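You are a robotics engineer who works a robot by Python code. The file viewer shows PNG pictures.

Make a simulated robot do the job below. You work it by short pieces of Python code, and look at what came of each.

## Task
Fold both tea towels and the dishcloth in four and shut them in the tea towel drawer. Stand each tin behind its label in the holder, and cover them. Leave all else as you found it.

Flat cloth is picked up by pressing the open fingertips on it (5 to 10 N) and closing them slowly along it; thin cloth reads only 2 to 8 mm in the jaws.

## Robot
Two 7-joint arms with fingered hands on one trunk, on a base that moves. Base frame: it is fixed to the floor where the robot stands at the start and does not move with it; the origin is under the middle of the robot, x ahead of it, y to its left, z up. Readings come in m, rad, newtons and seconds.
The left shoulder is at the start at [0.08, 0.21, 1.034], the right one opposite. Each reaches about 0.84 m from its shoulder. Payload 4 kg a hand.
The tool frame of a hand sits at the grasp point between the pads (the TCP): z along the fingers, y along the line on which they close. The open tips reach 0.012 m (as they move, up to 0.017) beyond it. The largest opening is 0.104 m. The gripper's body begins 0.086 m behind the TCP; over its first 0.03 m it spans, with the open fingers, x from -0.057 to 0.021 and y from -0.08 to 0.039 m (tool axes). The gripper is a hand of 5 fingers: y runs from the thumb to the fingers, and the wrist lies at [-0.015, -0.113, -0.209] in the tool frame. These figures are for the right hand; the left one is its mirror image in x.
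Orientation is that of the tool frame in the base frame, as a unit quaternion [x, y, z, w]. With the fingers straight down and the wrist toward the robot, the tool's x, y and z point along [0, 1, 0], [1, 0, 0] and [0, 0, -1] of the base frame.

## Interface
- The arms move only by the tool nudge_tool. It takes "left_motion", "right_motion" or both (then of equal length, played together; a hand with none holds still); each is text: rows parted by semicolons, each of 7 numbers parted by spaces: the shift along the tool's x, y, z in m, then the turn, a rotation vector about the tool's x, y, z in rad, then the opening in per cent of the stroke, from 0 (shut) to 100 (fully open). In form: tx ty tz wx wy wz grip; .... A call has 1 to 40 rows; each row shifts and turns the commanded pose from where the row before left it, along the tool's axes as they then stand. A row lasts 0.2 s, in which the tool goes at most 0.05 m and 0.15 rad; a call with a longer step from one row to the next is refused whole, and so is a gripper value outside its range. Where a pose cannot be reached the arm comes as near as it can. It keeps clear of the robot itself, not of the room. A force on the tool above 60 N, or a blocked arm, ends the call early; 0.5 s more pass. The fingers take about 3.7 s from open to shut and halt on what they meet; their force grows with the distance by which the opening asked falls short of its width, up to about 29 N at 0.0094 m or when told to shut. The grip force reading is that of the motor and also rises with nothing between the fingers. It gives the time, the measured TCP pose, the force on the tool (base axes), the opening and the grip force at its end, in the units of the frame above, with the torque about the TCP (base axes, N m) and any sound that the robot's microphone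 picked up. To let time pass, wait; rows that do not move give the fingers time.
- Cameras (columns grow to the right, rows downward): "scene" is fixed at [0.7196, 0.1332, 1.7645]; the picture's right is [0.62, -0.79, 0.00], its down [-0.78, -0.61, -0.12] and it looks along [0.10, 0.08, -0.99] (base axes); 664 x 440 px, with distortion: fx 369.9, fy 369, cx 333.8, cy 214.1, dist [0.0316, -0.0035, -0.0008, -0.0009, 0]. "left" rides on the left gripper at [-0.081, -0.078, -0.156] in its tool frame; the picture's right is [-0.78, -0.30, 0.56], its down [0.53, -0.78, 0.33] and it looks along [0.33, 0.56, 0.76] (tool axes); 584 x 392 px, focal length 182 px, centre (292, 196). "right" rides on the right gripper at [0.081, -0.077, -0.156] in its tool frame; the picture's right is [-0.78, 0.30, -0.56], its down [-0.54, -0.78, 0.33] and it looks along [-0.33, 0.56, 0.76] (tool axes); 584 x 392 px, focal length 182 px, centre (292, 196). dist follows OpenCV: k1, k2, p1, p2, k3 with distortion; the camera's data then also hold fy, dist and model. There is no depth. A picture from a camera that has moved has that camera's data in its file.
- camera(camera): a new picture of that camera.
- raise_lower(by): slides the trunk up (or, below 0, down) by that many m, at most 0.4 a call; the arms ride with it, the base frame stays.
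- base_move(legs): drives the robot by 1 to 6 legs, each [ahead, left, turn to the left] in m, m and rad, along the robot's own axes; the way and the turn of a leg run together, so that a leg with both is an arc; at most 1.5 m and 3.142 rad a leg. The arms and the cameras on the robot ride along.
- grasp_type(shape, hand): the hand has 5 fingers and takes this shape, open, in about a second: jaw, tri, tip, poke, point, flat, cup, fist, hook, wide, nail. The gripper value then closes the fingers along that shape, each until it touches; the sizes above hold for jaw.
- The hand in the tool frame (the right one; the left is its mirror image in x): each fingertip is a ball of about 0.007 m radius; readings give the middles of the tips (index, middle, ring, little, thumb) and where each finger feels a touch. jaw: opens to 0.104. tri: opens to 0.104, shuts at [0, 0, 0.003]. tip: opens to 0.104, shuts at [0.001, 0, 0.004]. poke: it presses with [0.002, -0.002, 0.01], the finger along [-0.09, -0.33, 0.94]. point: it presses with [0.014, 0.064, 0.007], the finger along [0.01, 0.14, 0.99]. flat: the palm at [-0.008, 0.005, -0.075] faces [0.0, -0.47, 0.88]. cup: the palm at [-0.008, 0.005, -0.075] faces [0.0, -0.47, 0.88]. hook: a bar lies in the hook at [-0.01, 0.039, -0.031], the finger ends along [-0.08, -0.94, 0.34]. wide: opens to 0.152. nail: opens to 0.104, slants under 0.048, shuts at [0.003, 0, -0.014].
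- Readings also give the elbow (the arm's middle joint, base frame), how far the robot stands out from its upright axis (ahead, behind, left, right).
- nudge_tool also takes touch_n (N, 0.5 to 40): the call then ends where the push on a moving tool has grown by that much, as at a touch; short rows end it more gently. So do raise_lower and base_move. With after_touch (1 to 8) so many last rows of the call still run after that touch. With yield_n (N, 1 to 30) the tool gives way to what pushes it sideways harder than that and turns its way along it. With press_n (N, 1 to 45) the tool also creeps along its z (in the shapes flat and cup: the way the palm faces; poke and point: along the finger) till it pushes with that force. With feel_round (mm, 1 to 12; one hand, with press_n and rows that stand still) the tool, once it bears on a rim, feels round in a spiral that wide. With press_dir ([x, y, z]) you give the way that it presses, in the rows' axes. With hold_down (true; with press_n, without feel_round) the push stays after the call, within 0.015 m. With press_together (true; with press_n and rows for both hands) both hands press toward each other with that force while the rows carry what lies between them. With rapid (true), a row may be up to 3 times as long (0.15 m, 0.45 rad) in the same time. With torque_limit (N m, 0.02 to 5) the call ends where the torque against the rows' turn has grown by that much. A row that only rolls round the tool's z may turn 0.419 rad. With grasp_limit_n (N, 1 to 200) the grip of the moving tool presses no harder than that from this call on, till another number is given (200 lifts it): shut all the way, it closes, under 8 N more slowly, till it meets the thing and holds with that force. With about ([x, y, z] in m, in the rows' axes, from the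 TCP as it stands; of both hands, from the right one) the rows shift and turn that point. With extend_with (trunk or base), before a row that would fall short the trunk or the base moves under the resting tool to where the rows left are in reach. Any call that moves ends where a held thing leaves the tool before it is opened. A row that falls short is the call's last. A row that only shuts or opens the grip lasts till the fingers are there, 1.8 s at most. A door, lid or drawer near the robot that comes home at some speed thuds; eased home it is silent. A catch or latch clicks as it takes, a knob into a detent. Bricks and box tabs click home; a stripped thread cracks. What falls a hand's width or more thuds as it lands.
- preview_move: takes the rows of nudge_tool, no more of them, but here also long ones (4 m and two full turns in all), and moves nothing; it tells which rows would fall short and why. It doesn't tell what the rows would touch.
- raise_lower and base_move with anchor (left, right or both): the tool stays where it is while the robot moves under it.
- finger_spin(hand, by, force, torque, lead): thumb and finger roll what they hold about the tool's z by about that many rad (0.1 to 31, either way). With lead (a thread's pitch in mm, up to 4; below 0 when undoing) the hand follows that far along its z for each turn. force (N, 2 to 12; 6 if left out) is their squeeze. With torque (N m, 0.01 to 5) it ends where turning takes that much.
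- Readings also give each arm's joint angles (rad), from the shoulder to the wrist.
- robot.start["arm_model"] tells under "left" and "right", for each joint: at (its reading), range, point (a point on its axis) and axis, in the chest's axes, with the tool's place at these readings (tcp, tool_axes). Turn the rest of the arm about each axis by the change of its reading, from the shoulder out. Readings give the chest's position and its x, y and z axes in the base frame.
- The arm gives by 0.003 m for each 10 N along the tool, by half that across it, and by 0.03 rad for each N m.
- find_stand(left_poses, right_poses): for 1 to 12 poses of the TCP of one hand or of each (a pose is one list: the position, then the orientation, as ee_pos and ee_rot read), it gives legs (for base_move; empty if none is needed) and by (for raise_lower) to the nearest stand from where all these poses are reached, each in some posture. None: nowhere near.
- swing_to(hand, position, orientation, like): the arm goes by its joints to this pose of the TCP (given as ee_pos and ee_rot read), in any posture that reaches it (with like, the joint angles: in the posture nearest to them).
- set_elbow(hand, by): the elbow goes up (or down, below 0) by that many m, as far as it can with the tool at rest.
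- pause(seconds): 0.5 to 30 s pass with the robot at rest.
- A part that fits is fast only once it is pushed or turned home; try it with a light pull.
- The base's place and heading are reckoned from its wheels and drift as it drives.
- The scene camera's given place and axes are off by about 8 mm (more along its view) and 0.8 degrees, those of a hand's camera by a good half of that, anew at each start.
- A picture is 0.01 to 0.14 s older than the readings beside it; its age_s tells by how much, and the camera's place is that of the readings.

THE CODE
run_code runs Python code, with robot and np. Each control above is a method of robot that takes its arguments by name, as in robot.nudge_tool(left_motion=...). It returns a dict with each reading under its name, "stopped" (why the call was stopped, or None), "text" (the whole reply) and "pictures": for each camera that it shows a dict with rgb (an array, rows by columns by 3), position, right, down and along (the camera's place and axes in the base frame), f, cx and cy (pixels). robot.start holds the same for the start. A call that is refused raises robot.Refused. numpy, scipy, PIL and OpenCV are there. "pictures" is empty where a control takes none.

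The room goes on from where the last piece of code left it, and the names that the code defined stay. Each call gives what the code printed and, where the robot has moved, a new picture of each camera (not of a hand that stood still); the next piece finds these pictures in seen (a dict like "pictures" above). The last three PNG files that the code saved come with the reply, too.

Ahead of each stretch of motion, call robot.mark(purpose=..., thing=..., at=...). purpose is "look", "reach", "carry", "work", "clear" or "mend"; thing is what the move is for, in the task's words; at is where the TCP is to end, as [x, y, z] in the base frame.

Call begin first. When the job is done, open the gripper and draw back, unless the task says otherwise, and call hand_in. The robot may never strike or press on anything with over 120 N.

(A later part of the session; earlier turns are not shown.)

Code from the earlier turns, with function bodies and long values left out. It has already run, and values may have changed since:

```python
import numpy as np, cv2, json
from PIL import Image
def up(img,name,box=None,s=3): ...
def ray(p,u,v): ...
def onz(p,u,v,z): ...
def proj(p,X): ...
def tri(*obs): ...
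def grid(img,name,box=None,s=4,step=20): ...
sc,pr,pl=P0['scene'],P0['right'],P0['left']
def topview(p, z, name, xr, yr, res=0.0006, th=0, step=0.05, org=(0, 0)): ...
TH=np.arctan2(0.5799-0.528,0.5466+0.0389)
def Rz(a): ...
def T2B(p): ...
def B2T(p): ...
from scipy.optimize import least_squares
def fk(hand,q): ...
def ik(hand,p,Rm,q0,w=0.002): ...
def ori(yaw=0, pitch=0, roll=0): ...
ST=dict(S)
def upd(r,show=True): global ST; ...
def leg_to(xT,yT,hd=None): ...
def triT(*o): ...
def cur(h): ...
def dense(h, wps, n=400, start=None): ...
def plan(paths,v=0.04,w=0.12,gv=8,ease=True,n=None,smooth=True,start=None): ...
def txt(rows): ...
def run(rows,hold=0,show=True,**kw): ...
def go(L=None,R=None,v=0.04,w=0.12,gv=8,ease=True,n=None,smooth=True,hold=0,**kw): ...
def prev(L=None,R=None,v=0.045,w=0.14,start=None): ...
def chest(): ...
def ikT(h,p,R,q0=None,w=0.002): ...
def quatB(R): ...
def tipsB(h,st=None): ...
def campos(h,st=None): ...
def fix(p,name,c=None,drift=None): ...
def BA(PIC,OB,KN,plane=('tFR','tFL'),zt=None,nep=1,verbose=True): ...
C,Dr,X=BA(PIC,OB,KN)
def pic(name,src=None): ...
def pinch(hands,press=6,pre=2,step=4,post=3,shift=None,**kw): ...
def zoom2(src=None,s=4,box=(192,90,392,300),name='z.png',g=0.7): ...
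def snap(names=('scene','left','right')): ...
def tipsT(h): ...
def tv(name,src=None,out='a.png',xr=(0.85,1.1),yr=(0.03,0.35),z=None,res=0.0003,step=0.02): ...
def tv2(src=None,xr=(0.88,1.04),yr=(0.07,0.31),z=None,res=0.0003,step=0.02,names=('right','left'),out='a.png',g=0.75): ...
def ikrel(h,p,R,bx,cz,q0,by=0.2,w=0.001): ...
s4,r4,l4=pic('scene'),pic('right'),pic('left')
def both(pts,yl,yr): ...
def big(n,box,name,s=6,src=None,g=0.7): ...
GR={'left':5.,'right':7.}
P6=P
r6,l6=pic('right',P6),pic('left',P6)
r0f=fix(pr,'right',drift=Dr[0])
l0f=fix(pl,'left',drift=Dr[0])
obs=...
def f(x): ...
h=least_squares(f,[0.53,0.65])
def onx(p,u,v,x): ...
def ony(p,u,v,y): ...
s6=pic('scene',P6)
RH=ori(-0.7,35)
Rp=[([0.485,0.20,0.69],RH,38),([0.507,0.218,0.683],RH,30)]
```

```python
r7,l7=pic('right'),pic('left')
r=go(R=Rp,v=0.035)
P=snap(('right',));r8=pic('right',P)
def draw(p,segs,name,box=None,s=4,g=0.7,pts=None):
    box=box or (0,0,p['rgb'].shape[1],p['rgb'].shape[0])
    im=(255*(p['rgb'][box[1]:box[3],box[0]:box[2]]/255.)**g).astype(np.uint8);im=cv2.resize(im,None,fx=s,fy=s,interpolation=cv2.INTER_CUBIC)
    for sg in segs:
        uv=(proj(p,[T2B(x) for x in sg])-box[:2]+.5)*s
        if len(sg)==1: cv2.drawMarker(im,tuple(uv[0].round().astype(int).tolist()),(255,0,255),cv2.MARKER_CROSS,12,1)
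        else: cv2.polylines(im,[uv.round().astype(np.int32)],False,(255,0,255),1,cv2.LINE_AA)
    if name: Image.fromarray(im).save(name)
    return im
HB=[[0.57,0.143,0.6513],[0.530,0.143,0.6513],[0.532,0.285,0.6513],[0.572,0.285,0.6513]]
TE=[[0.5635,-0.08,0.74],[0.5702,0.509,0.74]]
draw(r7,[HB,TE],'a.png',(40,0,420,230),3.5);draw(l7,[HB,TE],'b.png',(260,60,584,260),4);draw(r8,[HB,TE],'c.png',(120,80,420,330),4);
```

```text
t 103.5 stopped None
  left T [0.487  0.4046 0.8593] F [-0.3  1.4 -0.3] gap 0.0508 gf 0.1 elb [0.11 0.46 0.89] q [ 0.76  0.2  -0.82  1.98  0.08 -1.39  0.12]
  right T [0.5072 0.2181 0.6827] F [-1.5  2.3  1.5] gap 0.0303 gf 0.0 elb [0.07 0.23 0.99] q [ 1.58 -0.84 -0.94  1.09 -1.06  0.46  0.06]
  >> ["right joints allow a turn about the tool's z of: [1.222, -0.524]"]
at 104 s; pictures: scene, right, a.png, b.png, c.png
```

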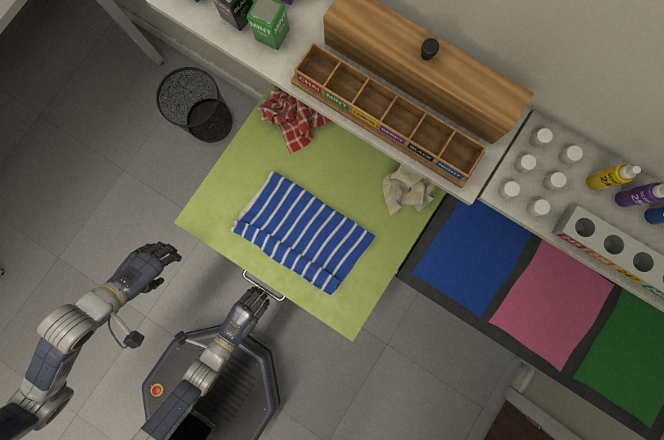

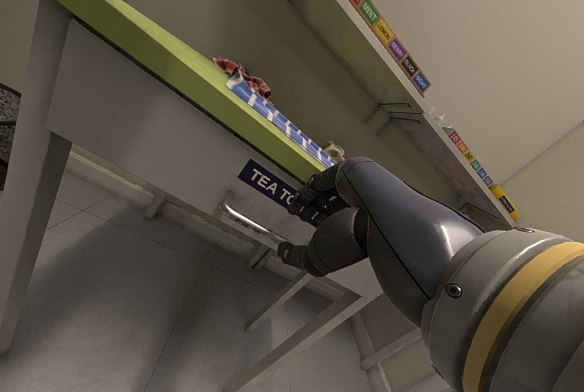

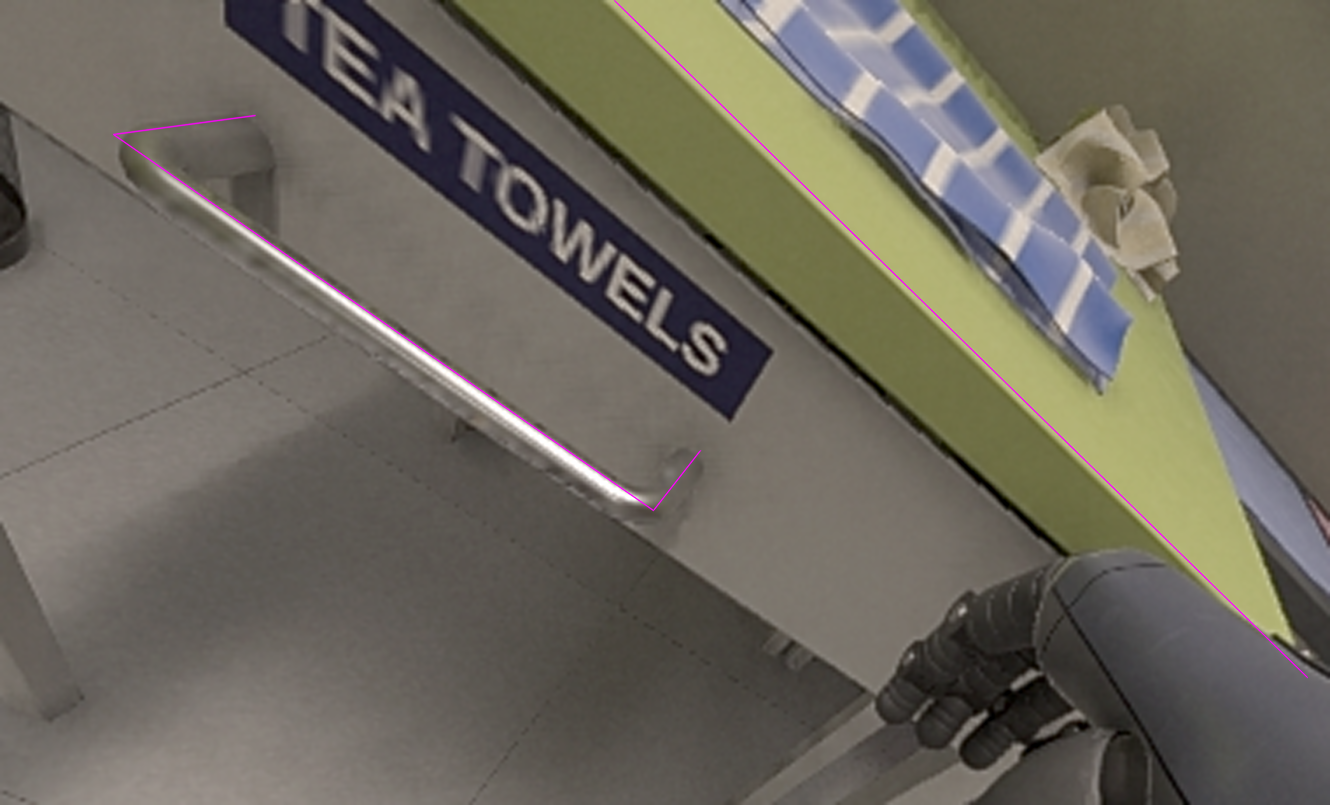

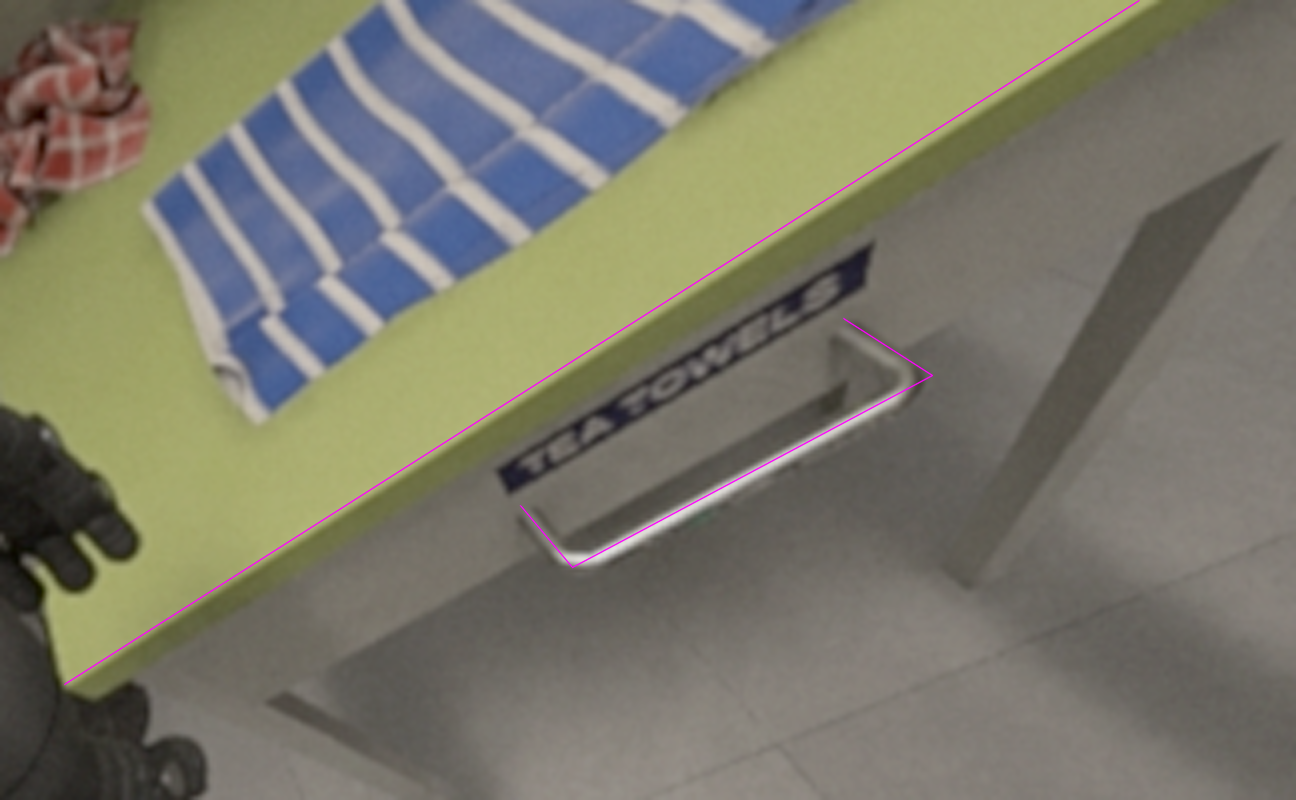

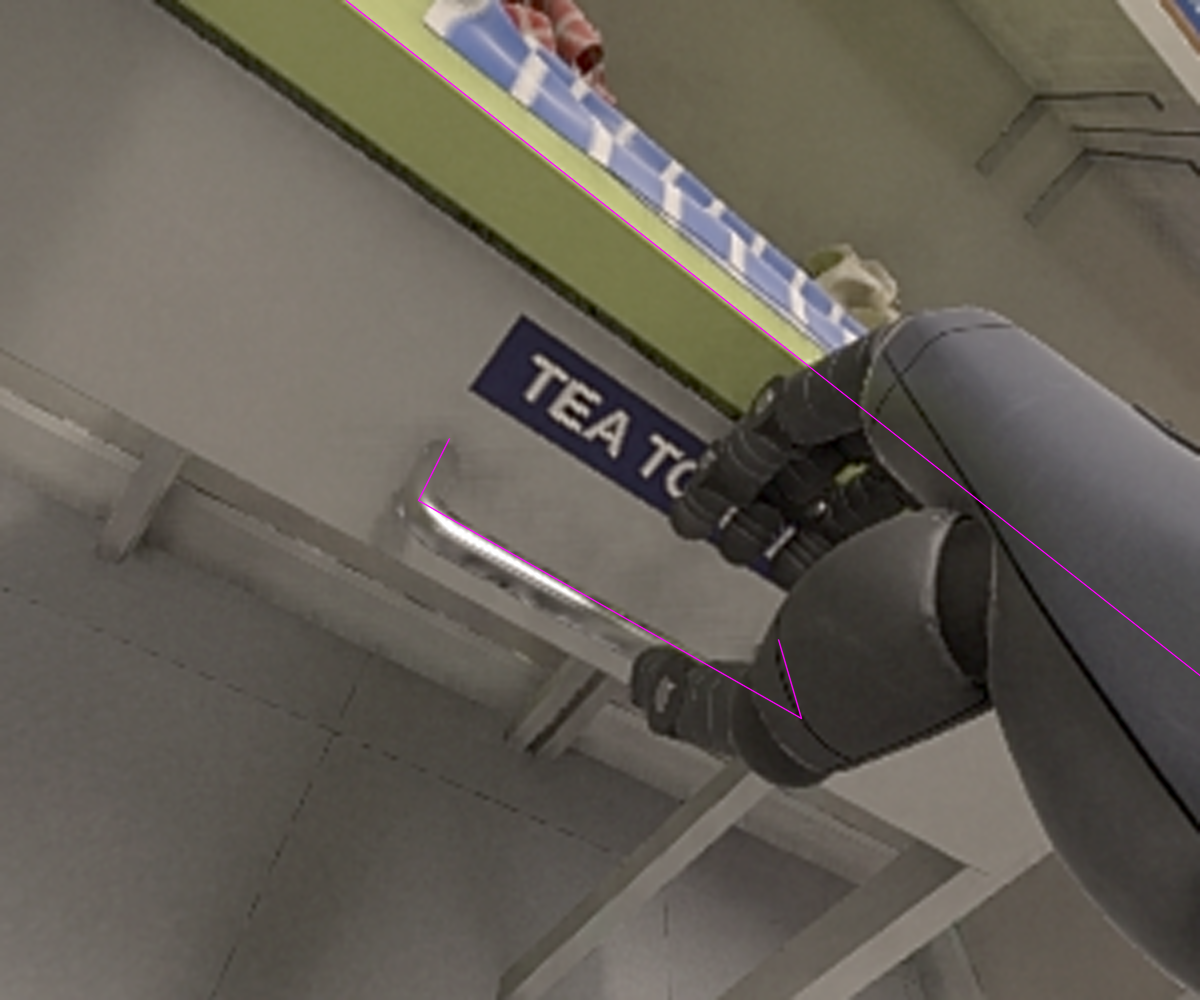

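```python
r=go(R=[([0.5305,0.219,0.6445],RH,24)],v=0.012,touch_n=12)
if not r['stopped']:
    r=go(R=[(None,None,0)],gv=8,ease=False,hold=2,grasp_limit_n=200)
    print(r['right_fingertips'],[l for l in r['text'].split('\n') if 'touch' in l or 'mean' in l])
    p,R=cur('right');pv=prev(None,[(p+[-0.27,0.0033,0],R)])
```

```text
t 105.7 stopped None
  left T [0.4872 0.4047 0.8591] F [-0.2  1.5 -0.4] gap 0.0508 gf 0.1 elb [0.11 0.46 0.89] q [ 0.76  0.2  -0.82  1.98  0.08 -1.39  0.12]
  right T [0.5304 0.2194 0.6443] F [-0.7  0.9  1.4] gap 0.0246 gf 0.1 elb [0.12 0.21 0.98] q [ 1.8  -0.77 -0.99  0.83 -1.03  0.56 -0.07]
  >> ["right joints allow a turn about the tool's z of: [0.524, -1.047]"]
t 107.7 stopped None
  left T [0.487  0.4046 0.8591] F [-0.3  1.5 -0.4] gap 0.0508 gf 0.0 elb [0.11 0.46 0.89] q [ 0.76  0.2  -0.82  1.98  0.08 -1.39  0.12]
  right T [0.5302 0.2198 0.6447] F [1.  0.3 3.4] gap 0.0124 gf 28.5 elb [0.12 0.21 0.98] q [ 1.8  -0.77 -0.99  0.83 -1.03  0.56 -0.08]
  >> ["right joints allow a turn about the tool's z of: [0.524, -1.047]"]
[[0.0037, 0.0119, 0.0032], [-0.0112, 0.0133, 0.0036], [-0.0273, 0.0125, -0.0001], [-0.0421, 0.0121, -0.0123], [0.0009, -0.0083, -0.0003]] ['left_mean force: [-0.31, 1.47, -0.37]', 'right_mean force: [-0.08, 0.7, 1.65]', 'right_touch: [[0.0035, 0.0091, 0.0024], [-0.0109, 0.0078, 0.0036], [-0.0274, 0.0075, 0.0017], -, [-0.0005, -0.0039, 0.0011]]']
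every row is in reach
right fingertips at the last pose, as now bent (base frame): [[0.251, 0.25, 0.648], [0.253, 0.236, 0.648], [0.252, 0.219, 0.651], [0.246, 0.204, 0.66], [0.233, 0.245, 0.639]]
at 108 s; pictures: scene, right
```

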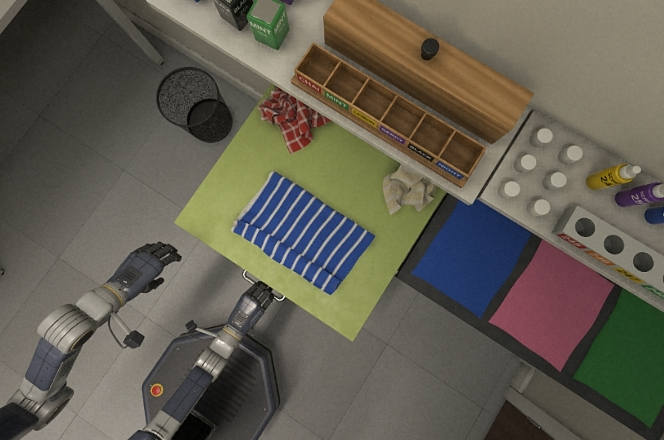

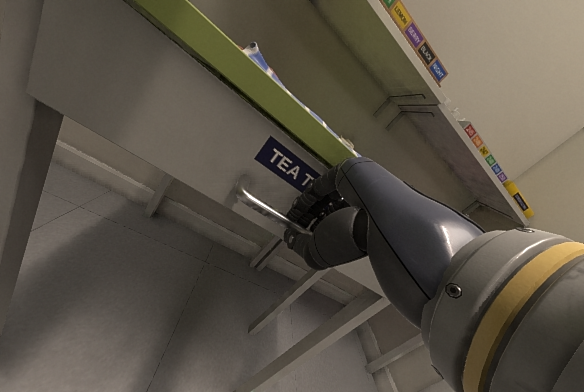

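```python
robot.mark(purpose='work',thing='tea towel drawer',at=T2B([0.26,0.223,0.645]).tolist())
p,R=cur('right');H0=p.copy()
r=go(R=[(p+[-0.17,0.002,0],R)],v=0.016,yield_n=8)
print(r['right_fingertips'],[l for l in r['text'].split('\n') if 'touch' in l or 'mean' in l])
```

```text
t 109.2 stopped stopped in row 6 (right hand): the held thing left the tool; the commanded pose is now the measured one
  left T [0.4876 0.4045 0.8588] F [0.1 1.3 0.8] gap 0.0508 gf 0.1 elb [0.11 0.46 0.89] q [ 0.76  0.21 -0.82  1.98  0.08 -1.39  0.12]
  right T [0.4807 0.2201 0.6435] F [-1.4  0.6  0.9] gap 0.0045 gf 27.7 elb [0.07 0.22 0.98] q [ 1.58 -0.78 -0.87  0.96 -0.97  0.58 -0.04]
  >> ["right joints allow a turn about the tool's z of: [1.222, -0.698]", 'stopped in row 6 (right hand): the held thing left the tool; the commanded pose is now the measured one']
[[0.0062, 0.0114, 0.004], [-0.0096, 0.0045, 0.0015], [-0.0269, 0.0082, -0.0019], [-0.0425, 0.0076, -0.0115], [0.0015, 0.0065, -0.0037]] []
at 109 s; pictures: scene, right
```

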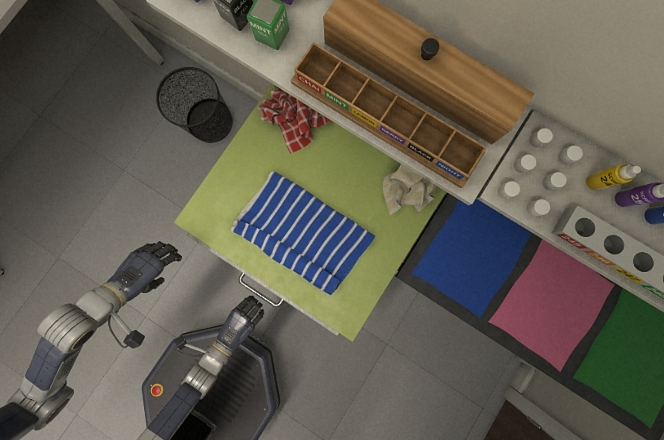

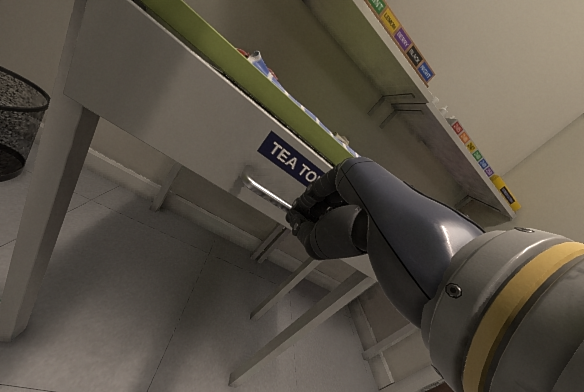

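```python
r9,s9=pic('right'),pic('scene')
def shift(L,d): return [np.array(x)+d for x in L]
HB2=shift(HB,[-0.003,0,-0.003])
a=draw(r9,[shift(HB2,[-0.015,0,0]),shift(HB2,[-0.025,0,0])],None,(220,120,360,270),6)
b=draw(s9,[shift(HB,[0,0,0]),shift(HB,[-0.018,0,0])],None,(220,250,300,325),12)
Image.fromarray(np.hstack([a,b])).save('a.png')
draw(fix(sc,'scene'),[HB],'b.png',(220,250,300,325),12);
```

```text
at 109 s; pictures: a.png, b.png
```

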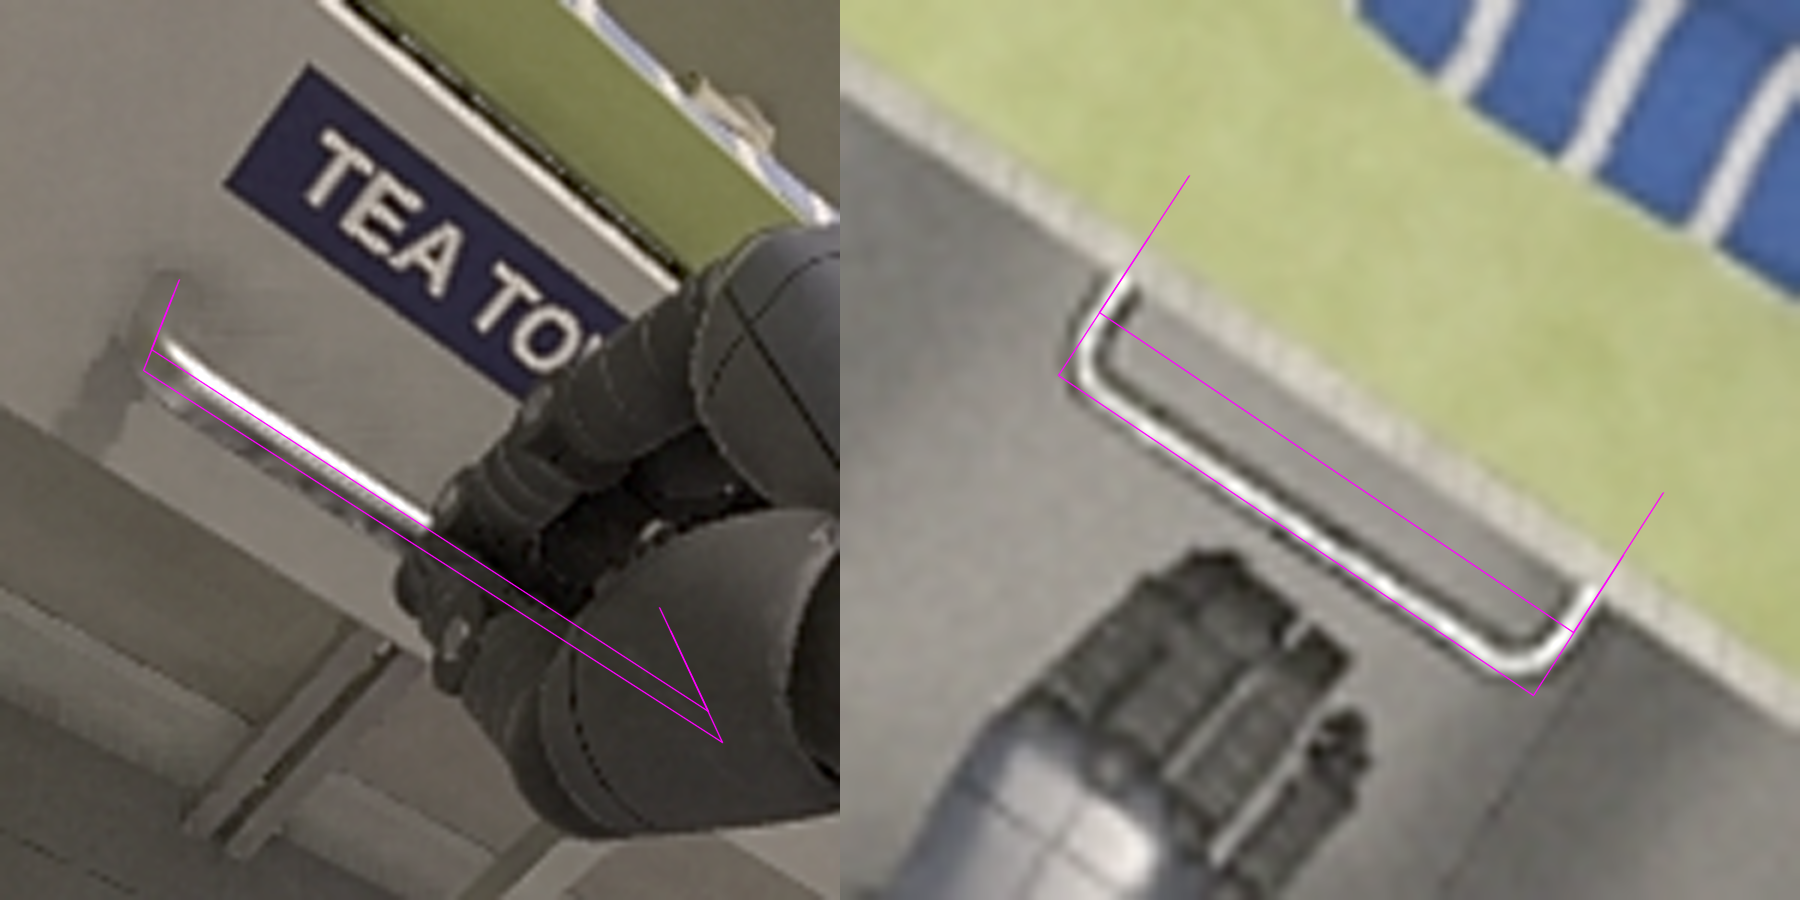

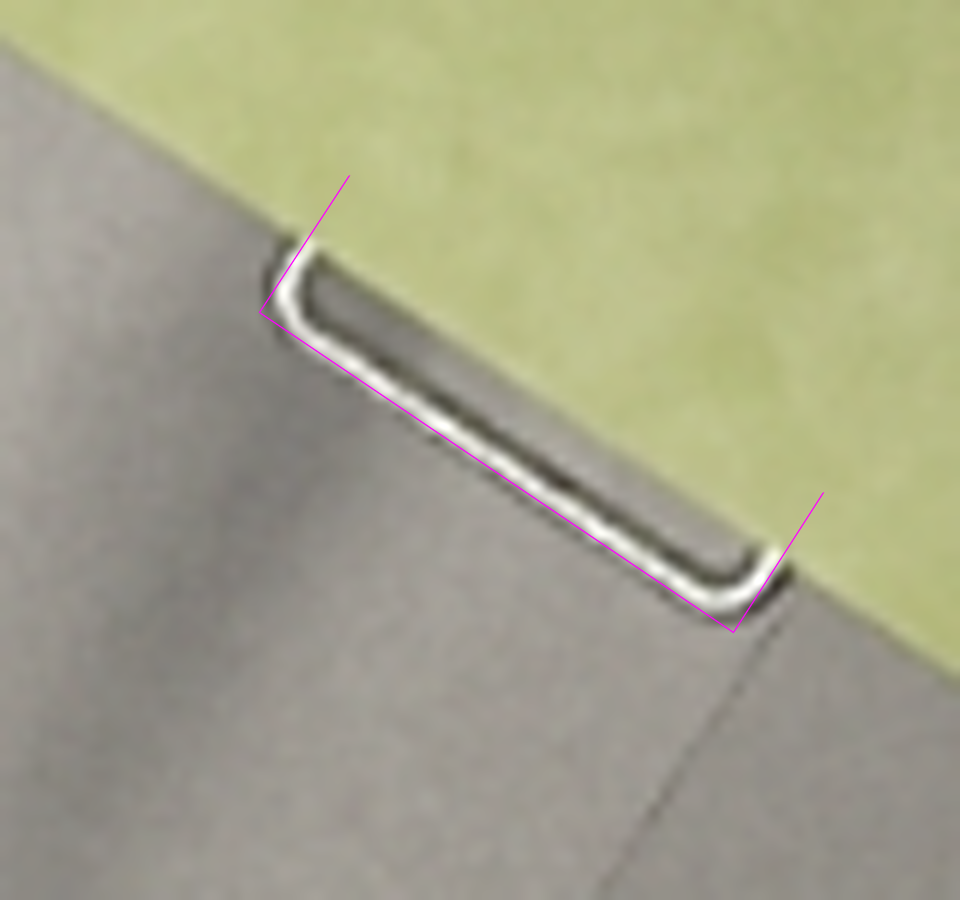

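```python
robot.mark(purpose='mend',thing='tea towel drawer',at=T2B([0.523,0.22,0.634]).tolist())
RH=ori(-0.7,44);GR['right']=4.
r=go(R=[([0.494,0.22,0.664],RH,22)],v=0.012,gv=4.5,show=False)
r=go(R=[([0.5232,0.22,0.6338],RH,22)],v=0.012,touch_n=10)
print(r['right_fingertips'],[l for l in r['text'].split('\n') if 'touch' in l or 'mean' in l])
if not r['stopped']:
    r=go(R=[(None,None,0)],gv=8,ease=False,hold=2)
    print(r['right_fingertips'],[l for l in r['text'].split('\n') if 'touch' in l or 'mean' in l])
    p,R=cur('right');pv=prev(None,[(p+[-0.25,0.003,0],R)])
```

```text
t 113.2 stopped None
  left T [0.4871 0.4045 0.8593] F [-0.4 -0.1 -0.2] gap 0.0508 gf 0.1 elb [0.11 0.46 0.89] q [ 0.76  0.2  -0.82  1.98  0.08 -1.39  0.12]
  right T [0.5224 0.22   0.6345] F [-1.3  1.7  1.9] gap 0.0226 gf 0.0 elb [0.12 0.18 0.95] q [ 1.85 -0.64 -1.07  0.59 -0.87  0.84 -0.18]
  >> ["right joints allow a turn about the tool's z of: [0.0, -1.222]"]
[[0.0059, 0.0175, 0.0041], [-0.0116, 0.018, 0.004], [-0.0278, 0.0188, 0.0001], [-0.0422, 0.021, -0.0122], [0.0002, -0.0198, 0.0031]] ['right_touch: [-, [-0.011, 0.038, -0.0007], -, -, -]']
t 115.2 stopped None
  left T [0.4871 0.4048 0.8587] F [0.1 0.6 0. ] gap 0.0508 gf 0.1 elb [0.11 0.46 0.89] q [ 0.76  0.2  -0.82  1.98  0.08 -1.39  0.12]
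  right T [0.5223 0.22   0.6319] F [-2.3  0.   1.2] gap 0.0053 gf 28.5 elb [0.12 0.18 0.95] q [ 1.86 -0.64 -1.08  0.58 -0.88  0.84 -0.19]
  >> ["right joints allow a turn about the tool's z of: [0.0, -1.222]"]
[[0.0052, 0.0052, 0.0021], [-0.0102, 0.0042, 0.001], [-0.0277, 0.0051, -0.0001], [-0.0426, 0.0137, -0.0116], [0.0, -0.0019, -0.0011]] ['left_mean force: [0.02, 0.68, 0.0]', 'right_mean force: [-1.89, 0.56, 0.65]', 'right_touch: [[0.0055, 0.0089, -0.0126], -, -, [-0.0423, 0.0093, -0.0132], -]']
every row is in reach
right fingertips at the last pose, as now bent (base frame): [[0.257, 0.253, 0.635], [0.257, 0.238, 0.635], [0.258, 0.22, 0.637], [0.257, 0.205, 0.651], [0.25, 0.247, 0.632]]
at 115 s; pictures: scene, right
```

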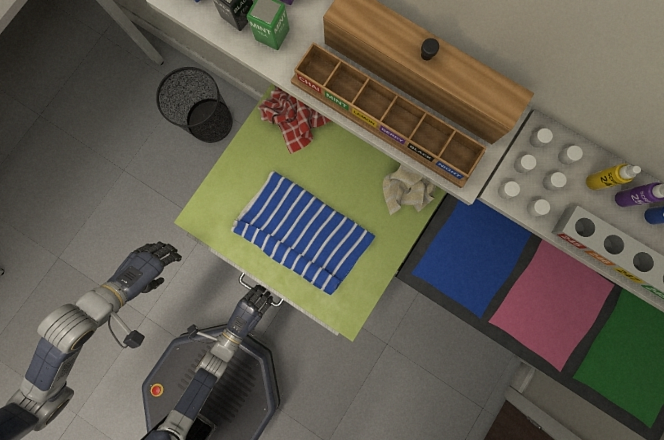

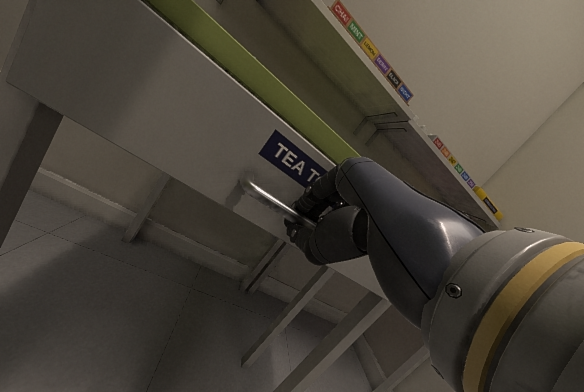

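```python
robot.mark(purpose='work',thing='tea towel drawer',at=T2B([0.27,0.223,0.633]).tolist())
p,R=cur('right');p[2]=0.633
r=go(R=[(p+[-0.012,0,0],R),(p+[-0.17,0.002,0],R)],v=0.011,smooth=False)
print(r['right_fingertips'],[l for l in r['text'].split('\n') if 'touch' in l or 'mean' in l])
```

```text
t 120.2 stopped None
  left T [0.4879 0.4046 0.8581] F [-0.   0.7 -0.8] gap 0.0508 gf 0.0 elb [0.11 0.46 0.89] q [ 0.76  0.2  -0.82  1.98  0.08 -1.39  0.12]
  right T [0.3589 0.2225 0.6325] F [13.8  2.7 -4.2] gap 0.0 gf 28.9 elb [-0.04  0.07  0.92] q [ 0.66 -0.44 -1.03  0.89  0.44  0.92 -0.61]
  >> ["right joints allow a turn about the tool's z of: [0.0, -1.396]"]
[[0.0045, 0.006, 0.0039], [-0.0099, 0.0018, 0.0009], [-0.0283, 0.0041, 0.0009], [-0.0425, 0.0142, -0.0118], [-0.0008, -0.0008, -0.0002]] ['right_touch: [[0.0064, 0.0094, -0.0118], -, [-0.0289, 0.0083, -0.0093], [-0.0418, 0.0098, -0.0119], [0.001, 0.0003, -0.0043]]']
at 120 s; pictures: scene, right
```

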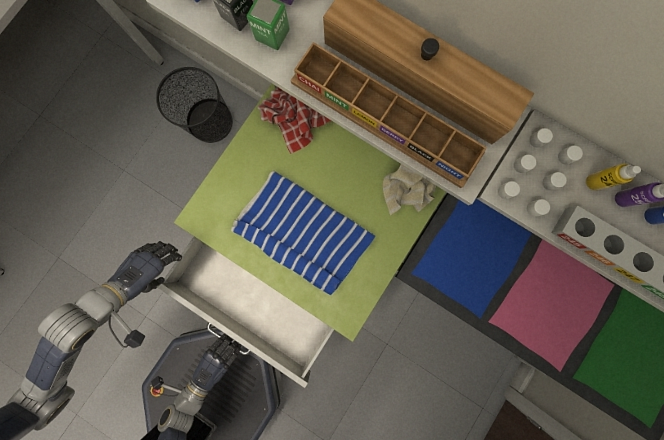

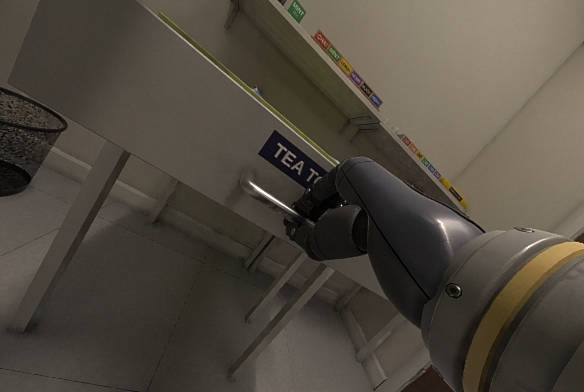

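```python
p,R=cur('right')
pv=prev(None,[(p+[-0.11,0.0014,0],R)])
```

```text
every row is in reach
right fingertips at the last pose, as now bent (base frame): [[0.229, 0.252, 0.636], [0.225, 0.236, 0.635], [0.228, 0.218, 0.637], [0.227, 0.203, 0.653], [0.222, 0.246, 0.634]]
at 120 s; pictures: scene
```

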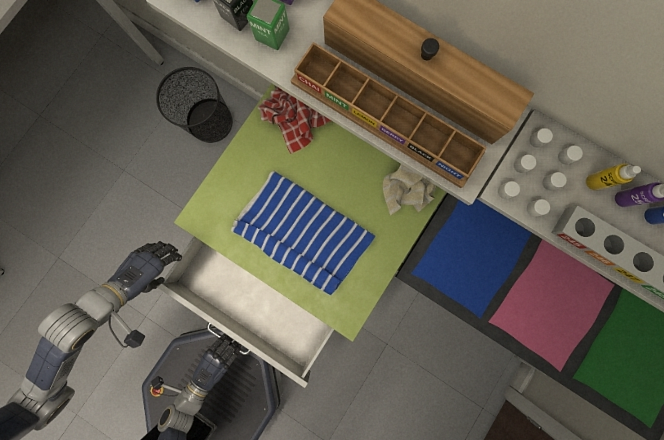

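```python
r=upd(robot.base_move(legs=[[-0.11,0,0]],touch_n=15))
print(r['robot x, y, heading'],[l for l in r['text'].split('\n') if 'touch' in l or 'sound' in l])
P=snap();topview(pic('scene',P),0.71,'a.png',(0.2,0.7),(-0.12,0.55),res=0.0005,th=TH);
```

```text
t 122.9 stopped None
  left T [0.3754 0.4054 0.8583] F [-1.2 -0.3 -1.1] gap 0.0508 gf 0.0 elb [-0.    0.46  0.89] q [ 0.76  0.2  -0.82  1.98  0.08 -1.39  0.12]
  right T [0.2459 0.2237 0.6326] F [11.7  2.6 -3.6] gap 0.0 gf 28.7 elb [-0.15  0.07  0.92] q [ 0.66 -0.44 -1.03  0.89  0.44  0.92 -0.61]
[-0.1236, 0.2017, 0.07] ['right_touch: [[0.0055, 0.0098, -0.0122], -, [-0.0297, 0.0079, -0.009], [-0.0419, 0.0107, -0.0122], [0.0004, -0.0002, -0.0054]]']
at 123 s; pictures: scene, right, left, a.png
```

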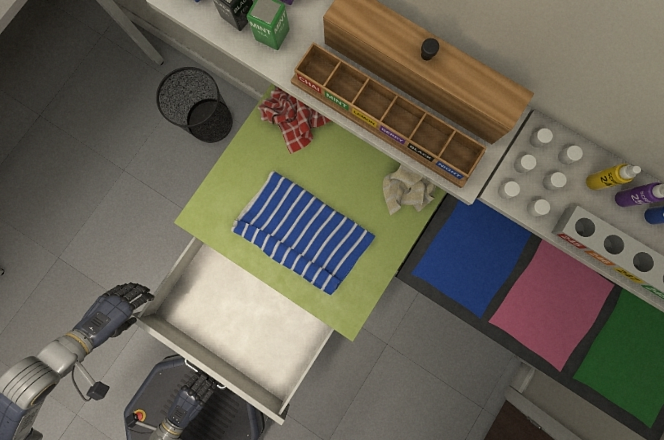

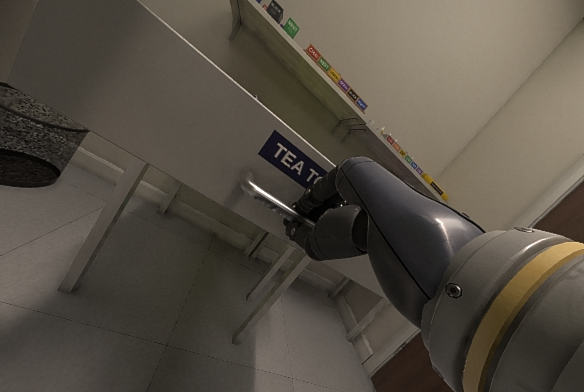

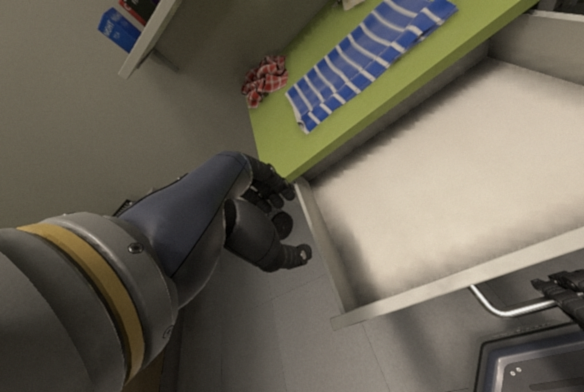

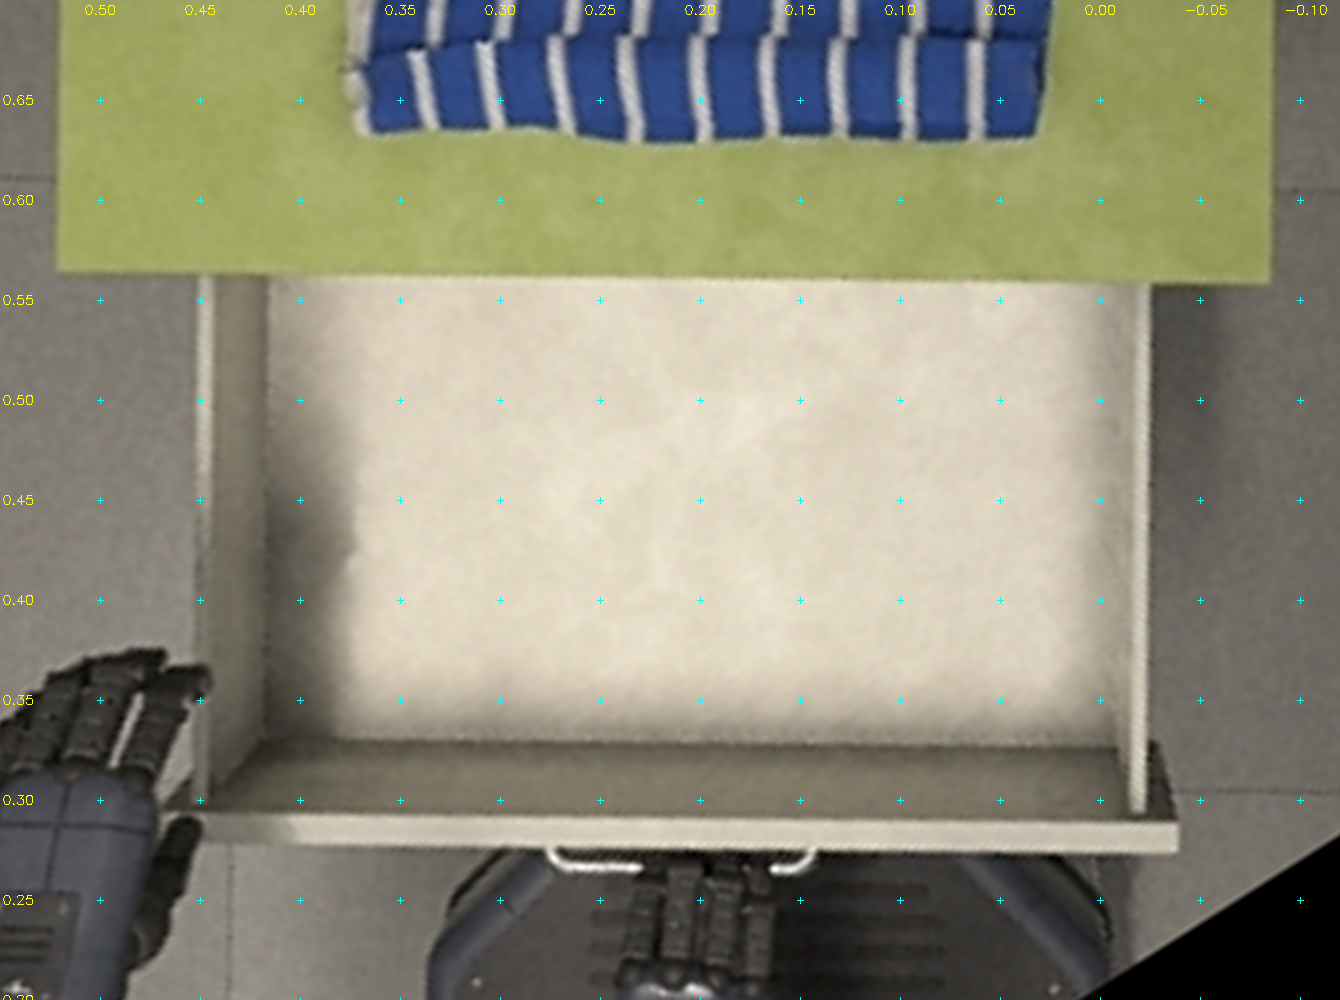

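```python
l10,s10=pic('left',P),pic('scene',P);P10=P
big('left',(280,0,584,340),'a.png',4.5,P)
robot.mark(purpose='clear',thing='tea towel drawer',at=T2B([0.21,0.2,0.70]).tolist())
p,R=cur('right');GR['right']=2.
r=go(R=[(p+[0.003,0,0],R,19)],gv=4.5,ease=False,hold=1,show=False)
r=go(R=[(p+[0.003,0,0]+R@[0,0,-0.038],R,20)],v=0.015)
b=B2T([*ST['robot x, y, heading'][:2],0]);print(b,np.degrees(ST['robot x, y, heading'][2]-TH))
dxb=0.21-b[0]
Rp=[([0.222,0.20,0.73],ori(5,35),25),([0.27,0.17,0.83],ori(35,10),35),([0.69-dxb,0.19,0.88],ori(88,0),46)]
Lp=[([0.40,0.39,0.865],ori(-15,3),48),([0.45,0.30,0.875],ori(-50,0),46),([0.80-dxb,0.205,0.88],ori(-88,0),46)]
pv=prev(Lp,Rp)
```

```text
t 126.9 stopped None
  left T [0.375  0.4052 0.8587] F [-1.4  0.6  1.1] gap 0.0508 gf 0.1 elb [-0.    0.46  0.89] q [ 0.76  0.2  -0.82  1.98  0.08 -1.39  0.12]
  right T [0.2231 0.2242 0.6604] F [ 0.6  0.7 -0.3] gap 0.0206 gf 0.1 elb [-0.18  0.07  0.93] q [ 0.52 -0.54 -0.88  1.06  0.42  0.88 -0.66]
  >> ["right joints allow a turn about the tool's z of: [0.0, -4.538]"]
[-0.1051  0.2118  0.    ] -1.05487877303139
right hand would fall short: row 6, 7, 8, 9, 10, 11, 12, 13, 14 (row 6: joint 5 at its end (1 is at the shoulder); short by 0.016 m and 0.105 rad; another posture of the arm reaches the last pose; with extend_with the robot looks for a place from which the rows are in reach)
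left fingertips at the last pose, as now bent (base frame): [[0.463, 0.213, 0.876], [0.479, 0.215, 0.876], [0.495, 0.216, 0.88], [0.511, 0.216, 0.892], [0.46, 0.28, 0.877]]
right fingertips at the last pose, as now bent (base frame): [[0.35, 0.238, 0.876], [0.367, 0.239, 0.876], [0.383, 0.24, 0.88], [0.398, 0.243, 0.892], [0.357, 0.203, 0.877]]
at 127 s; pictures: scene, right, a.png
```

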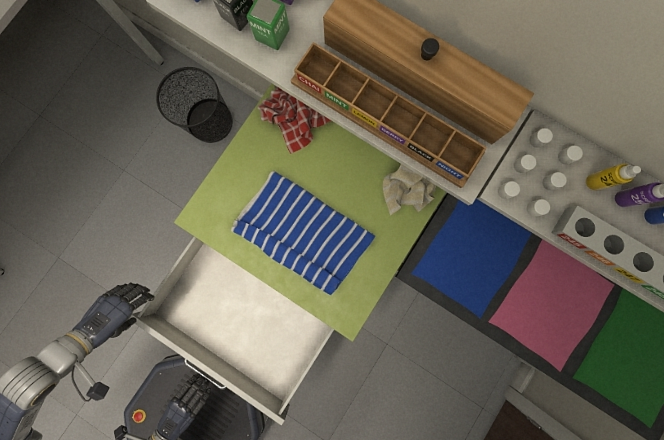

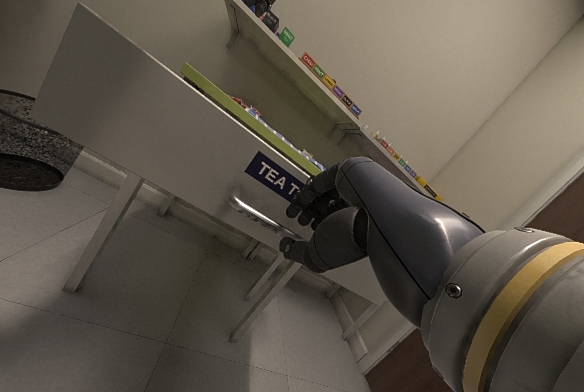

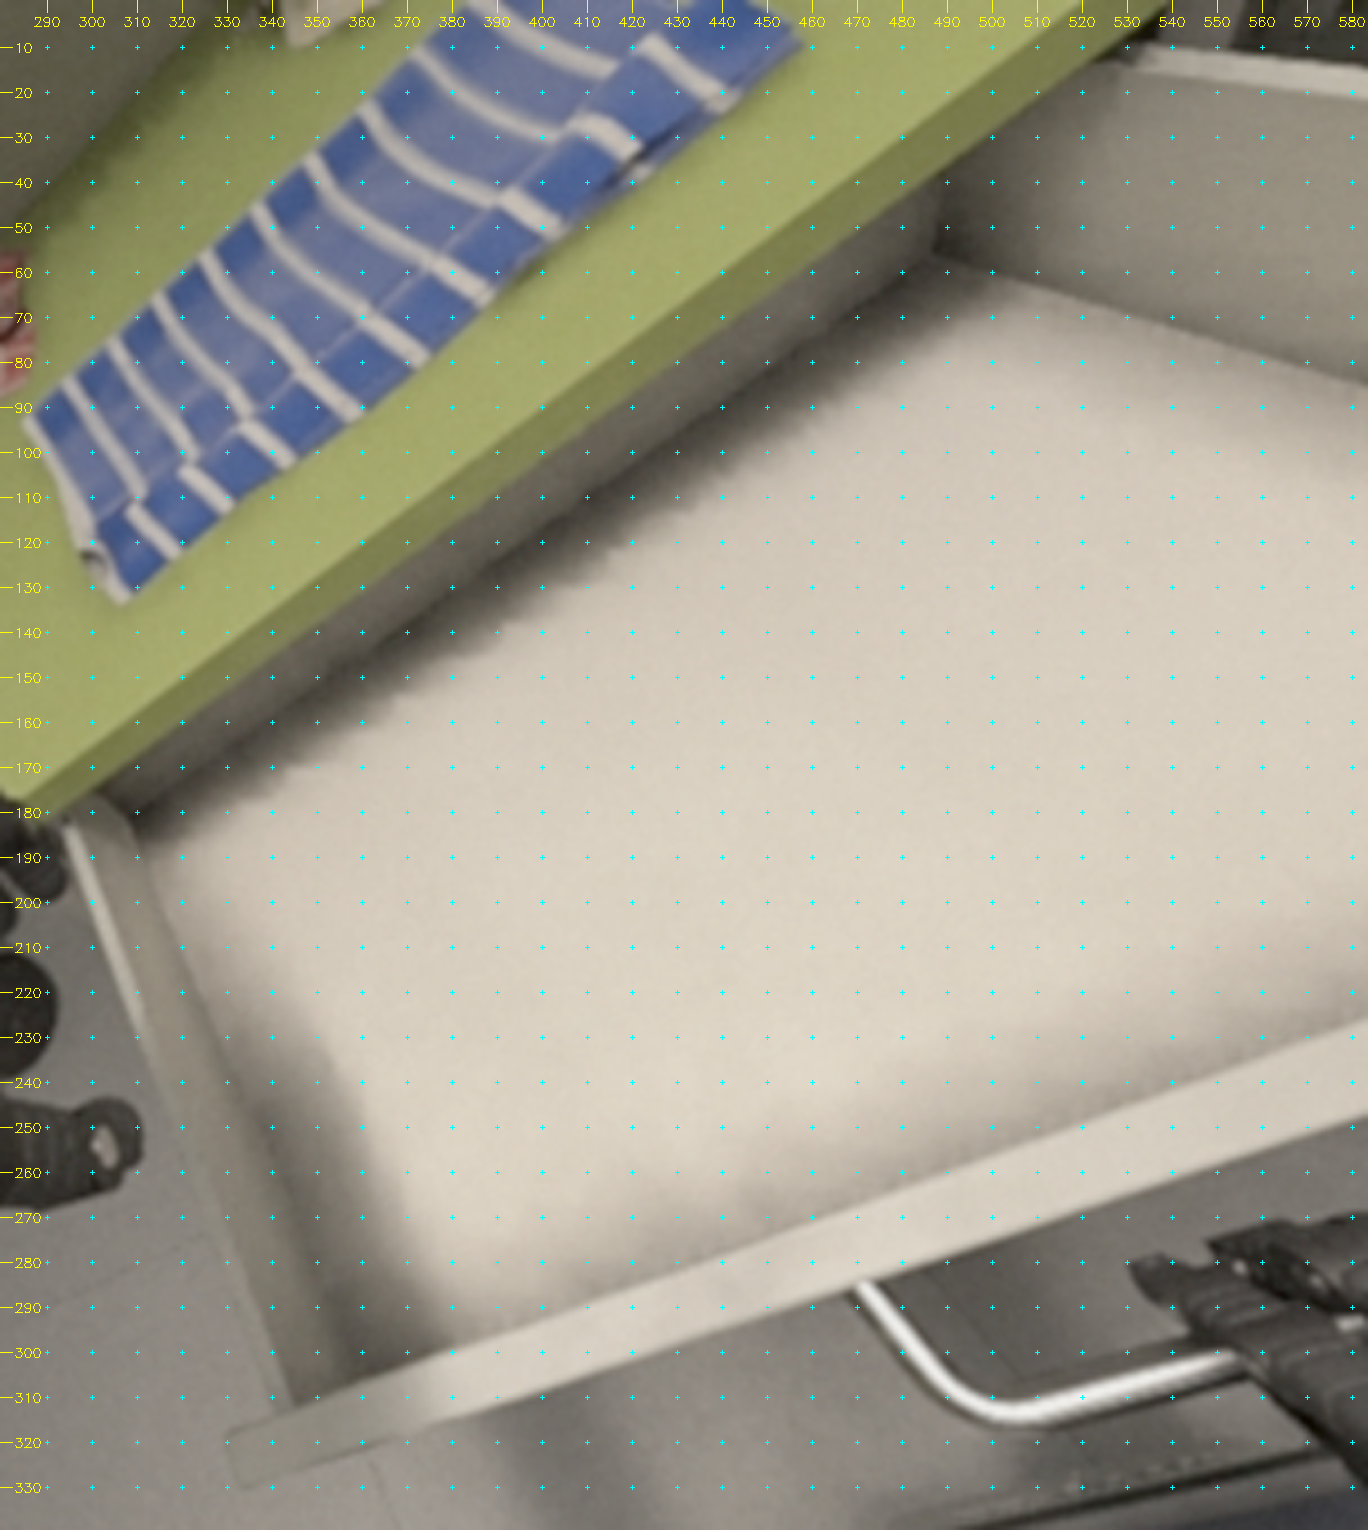

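```python
robot.mark(purpose='reach',thing='blue tea towel',at=T2B([0.69,0.195,0.755]).tolist())
print('back right floor corner',ony(l10,487,56,-0.015),'right floor edge',ony(l10,580,84,-0.016),'right top',ony(l10,560,16,-0.016))
print('scene front floor edge',[onx(s10,*proj(s10,T2B([0.329,0.2,0.71]))[0],0.293)], ony(s10,*proj(s10,T2B([0.45,0.417,0.71]))[0],0.441))
print('table corner drift',B2T(onz(l10,283,176.5,0.74)))
tgt=[0.69-dxb,0.19,0.88];RRf=ori(88,0)
for q0 in ([1.0,0.3,-1.0,1.8,0.8,-1.5,-0.9],[0.6,0.6,-0.6,1.8,1.2,-1.5,-1.2]):
    q1,e,pts=ikT('right',tgt,RRf,q0);print(q1.round(2),e,pts[3],pts[5])
pv=prev(None,[([0.228,0.20,0.79],ori(0,44),40)])
qa=ikT('right',[0.228,0.20,0.79],ori(0,44))[0];print(qa);c,A=chest()
for s in np.linspace(0,1,7):
    p,R,pts=fk('right',qa+(q1-qa)*s);print(B2T(A@p+c),B2T(A@pts[5]+c))
```

```text
back right floor corner [ 0.6145 -0.015   0.6172] right floor edge [ 0.4602 -0.016   0.615 ] right top [ 0.5224 -0.016   0.7027]
scene front floor edge [array([0.293 , 0.2115, 0.6159])] [0.4304 0.441  0.6368]
table corner drift [0.5684 0.4547 0.74  ]
[ 0.33  0.83 -0.87  1.39  1.16 -1.52 -0.87] 2.848765623872636e-05 [ 0.162  -0.0862  0.971 ] [0.3858 0.0761 1.0892]
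[ 0.27  0.78 -0.75  1.39  1.08 -1.58 -0.9 ] 1.5179586256879436e-05 [ 0.1565 -0.0693  0.9601] [0.3858 0.0761 1.0892]
every row is in reach
right fingertips at the last pose, as now bent (base frame): [[0.224, 0.226, 0.798], [0.225, 0.209, 0.798], [0.224, 0.192, 0.801], [0.219, 0.176, 0.812], [0.199, 0.218, 0.775]]
[ 0.3904 -0.8232 -0.7234  1.6715  0.3836  0.5371 -0.8237]
[0.228 0.2   0.79 ] [0.0011 0.1851 0.8616]
[0.2817 0.2281 0.7608] [0.072  0.1578 0.8496]
[0.3245 0.2493 0.7503] [0.1469 0.132  0.8577]
[0.3543 0.2588 0.7574] [0.221  0.1095 0.8869]
[0.3714 0.253  0.7814] [0.289  0.092  0.9367]
[0.3776 0.2298 0.822 ] [0.3455 0.0806 1.0053]
[0.3748 0.19   0.88  ] [0.3858 0.0761 1.0892]
at 127 s; pictures: scene
```

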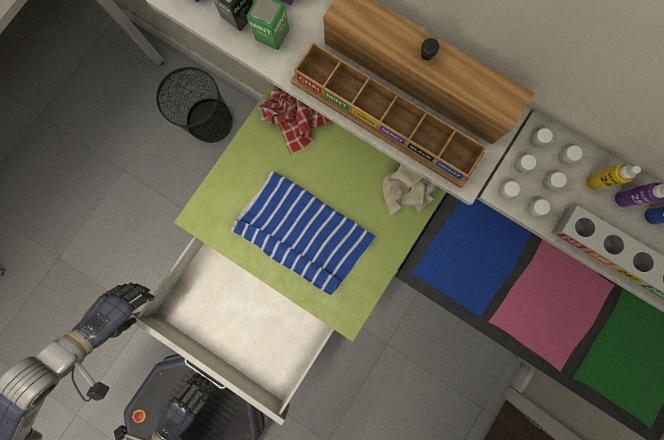

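```python
r=go(R=[([0.225,0.215,0.72],ori(0,43),30),([0.25,0.20,0.82],ori(0,40),46)],v=0.04)
q1=ikT('right',tgt,RRf,[1.0,0.3,-1.0,1.8,0.8,-1.5,-0.9])[0]
r=upd(robot.swing_to(hand='right',position=T2B(tgt).tolist(),orientation=quatB(RRf),like=q1.tolist()))
Lp=[([0.44,0.37,0.875],ori(-30,2),46),([0.80-dxb,0.28,0.88],ori(-70,0),46),([0.80-dxb,0.205,0.88],ori(-88,0),46)]
pv=prev(Lp,None)
```

```text
t 129.0 stopped None
  left T [0.3749 0.4051 0.8588] F [-0.2  1.2  0.9] gap 0.0508 gf 0.1 elb [-0.    0.46  0.89] q [ 0.76  0.21 -0.82  1.98  0.08 -1.39  0.12]
  right T [0.2496 0.1992 0.8205] F [-0.8  1.  -1.1] gap 0.0469 gf 0.0 elb [-0.24  0.06  0.97] q [ 0.32 -0.74 -0.8   1.82  0.97  0.46 -1.38]
  >> ["right joints allow a turn about the tool's z of: [0.0, -0.524]"]
t 132.8 stopped None
  left T [0.375  0.4047 0.8589] F [0.7 1.4 0.4] gap 0.0508 gf 0.1 elb [-0.    0.46  0.89] q [ 0.76  0.2  -0.82  1.98  0.08 -1.39  0.12]
  right T [0.3747 0.1895 0.8803] F [0.6 2.5 0. ] gap 0.0469 gf 0.0 elb [ 0.16 -0.09  0.97] q [ 0.34  0.83 -0.88  1.41  1.15 -1.52 -0.87]
every row is in reach
left fingertips at the last pose, as now bent (base frame): [[0.463, 0.214, 0.876], [0.48, 0.216, 0.876], [0.496, 0.217, 0.88], [0.511, 0.216, 0.892], [0.461, 0.281, 0.877]]
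at 133 s; pictures: scene, right
```

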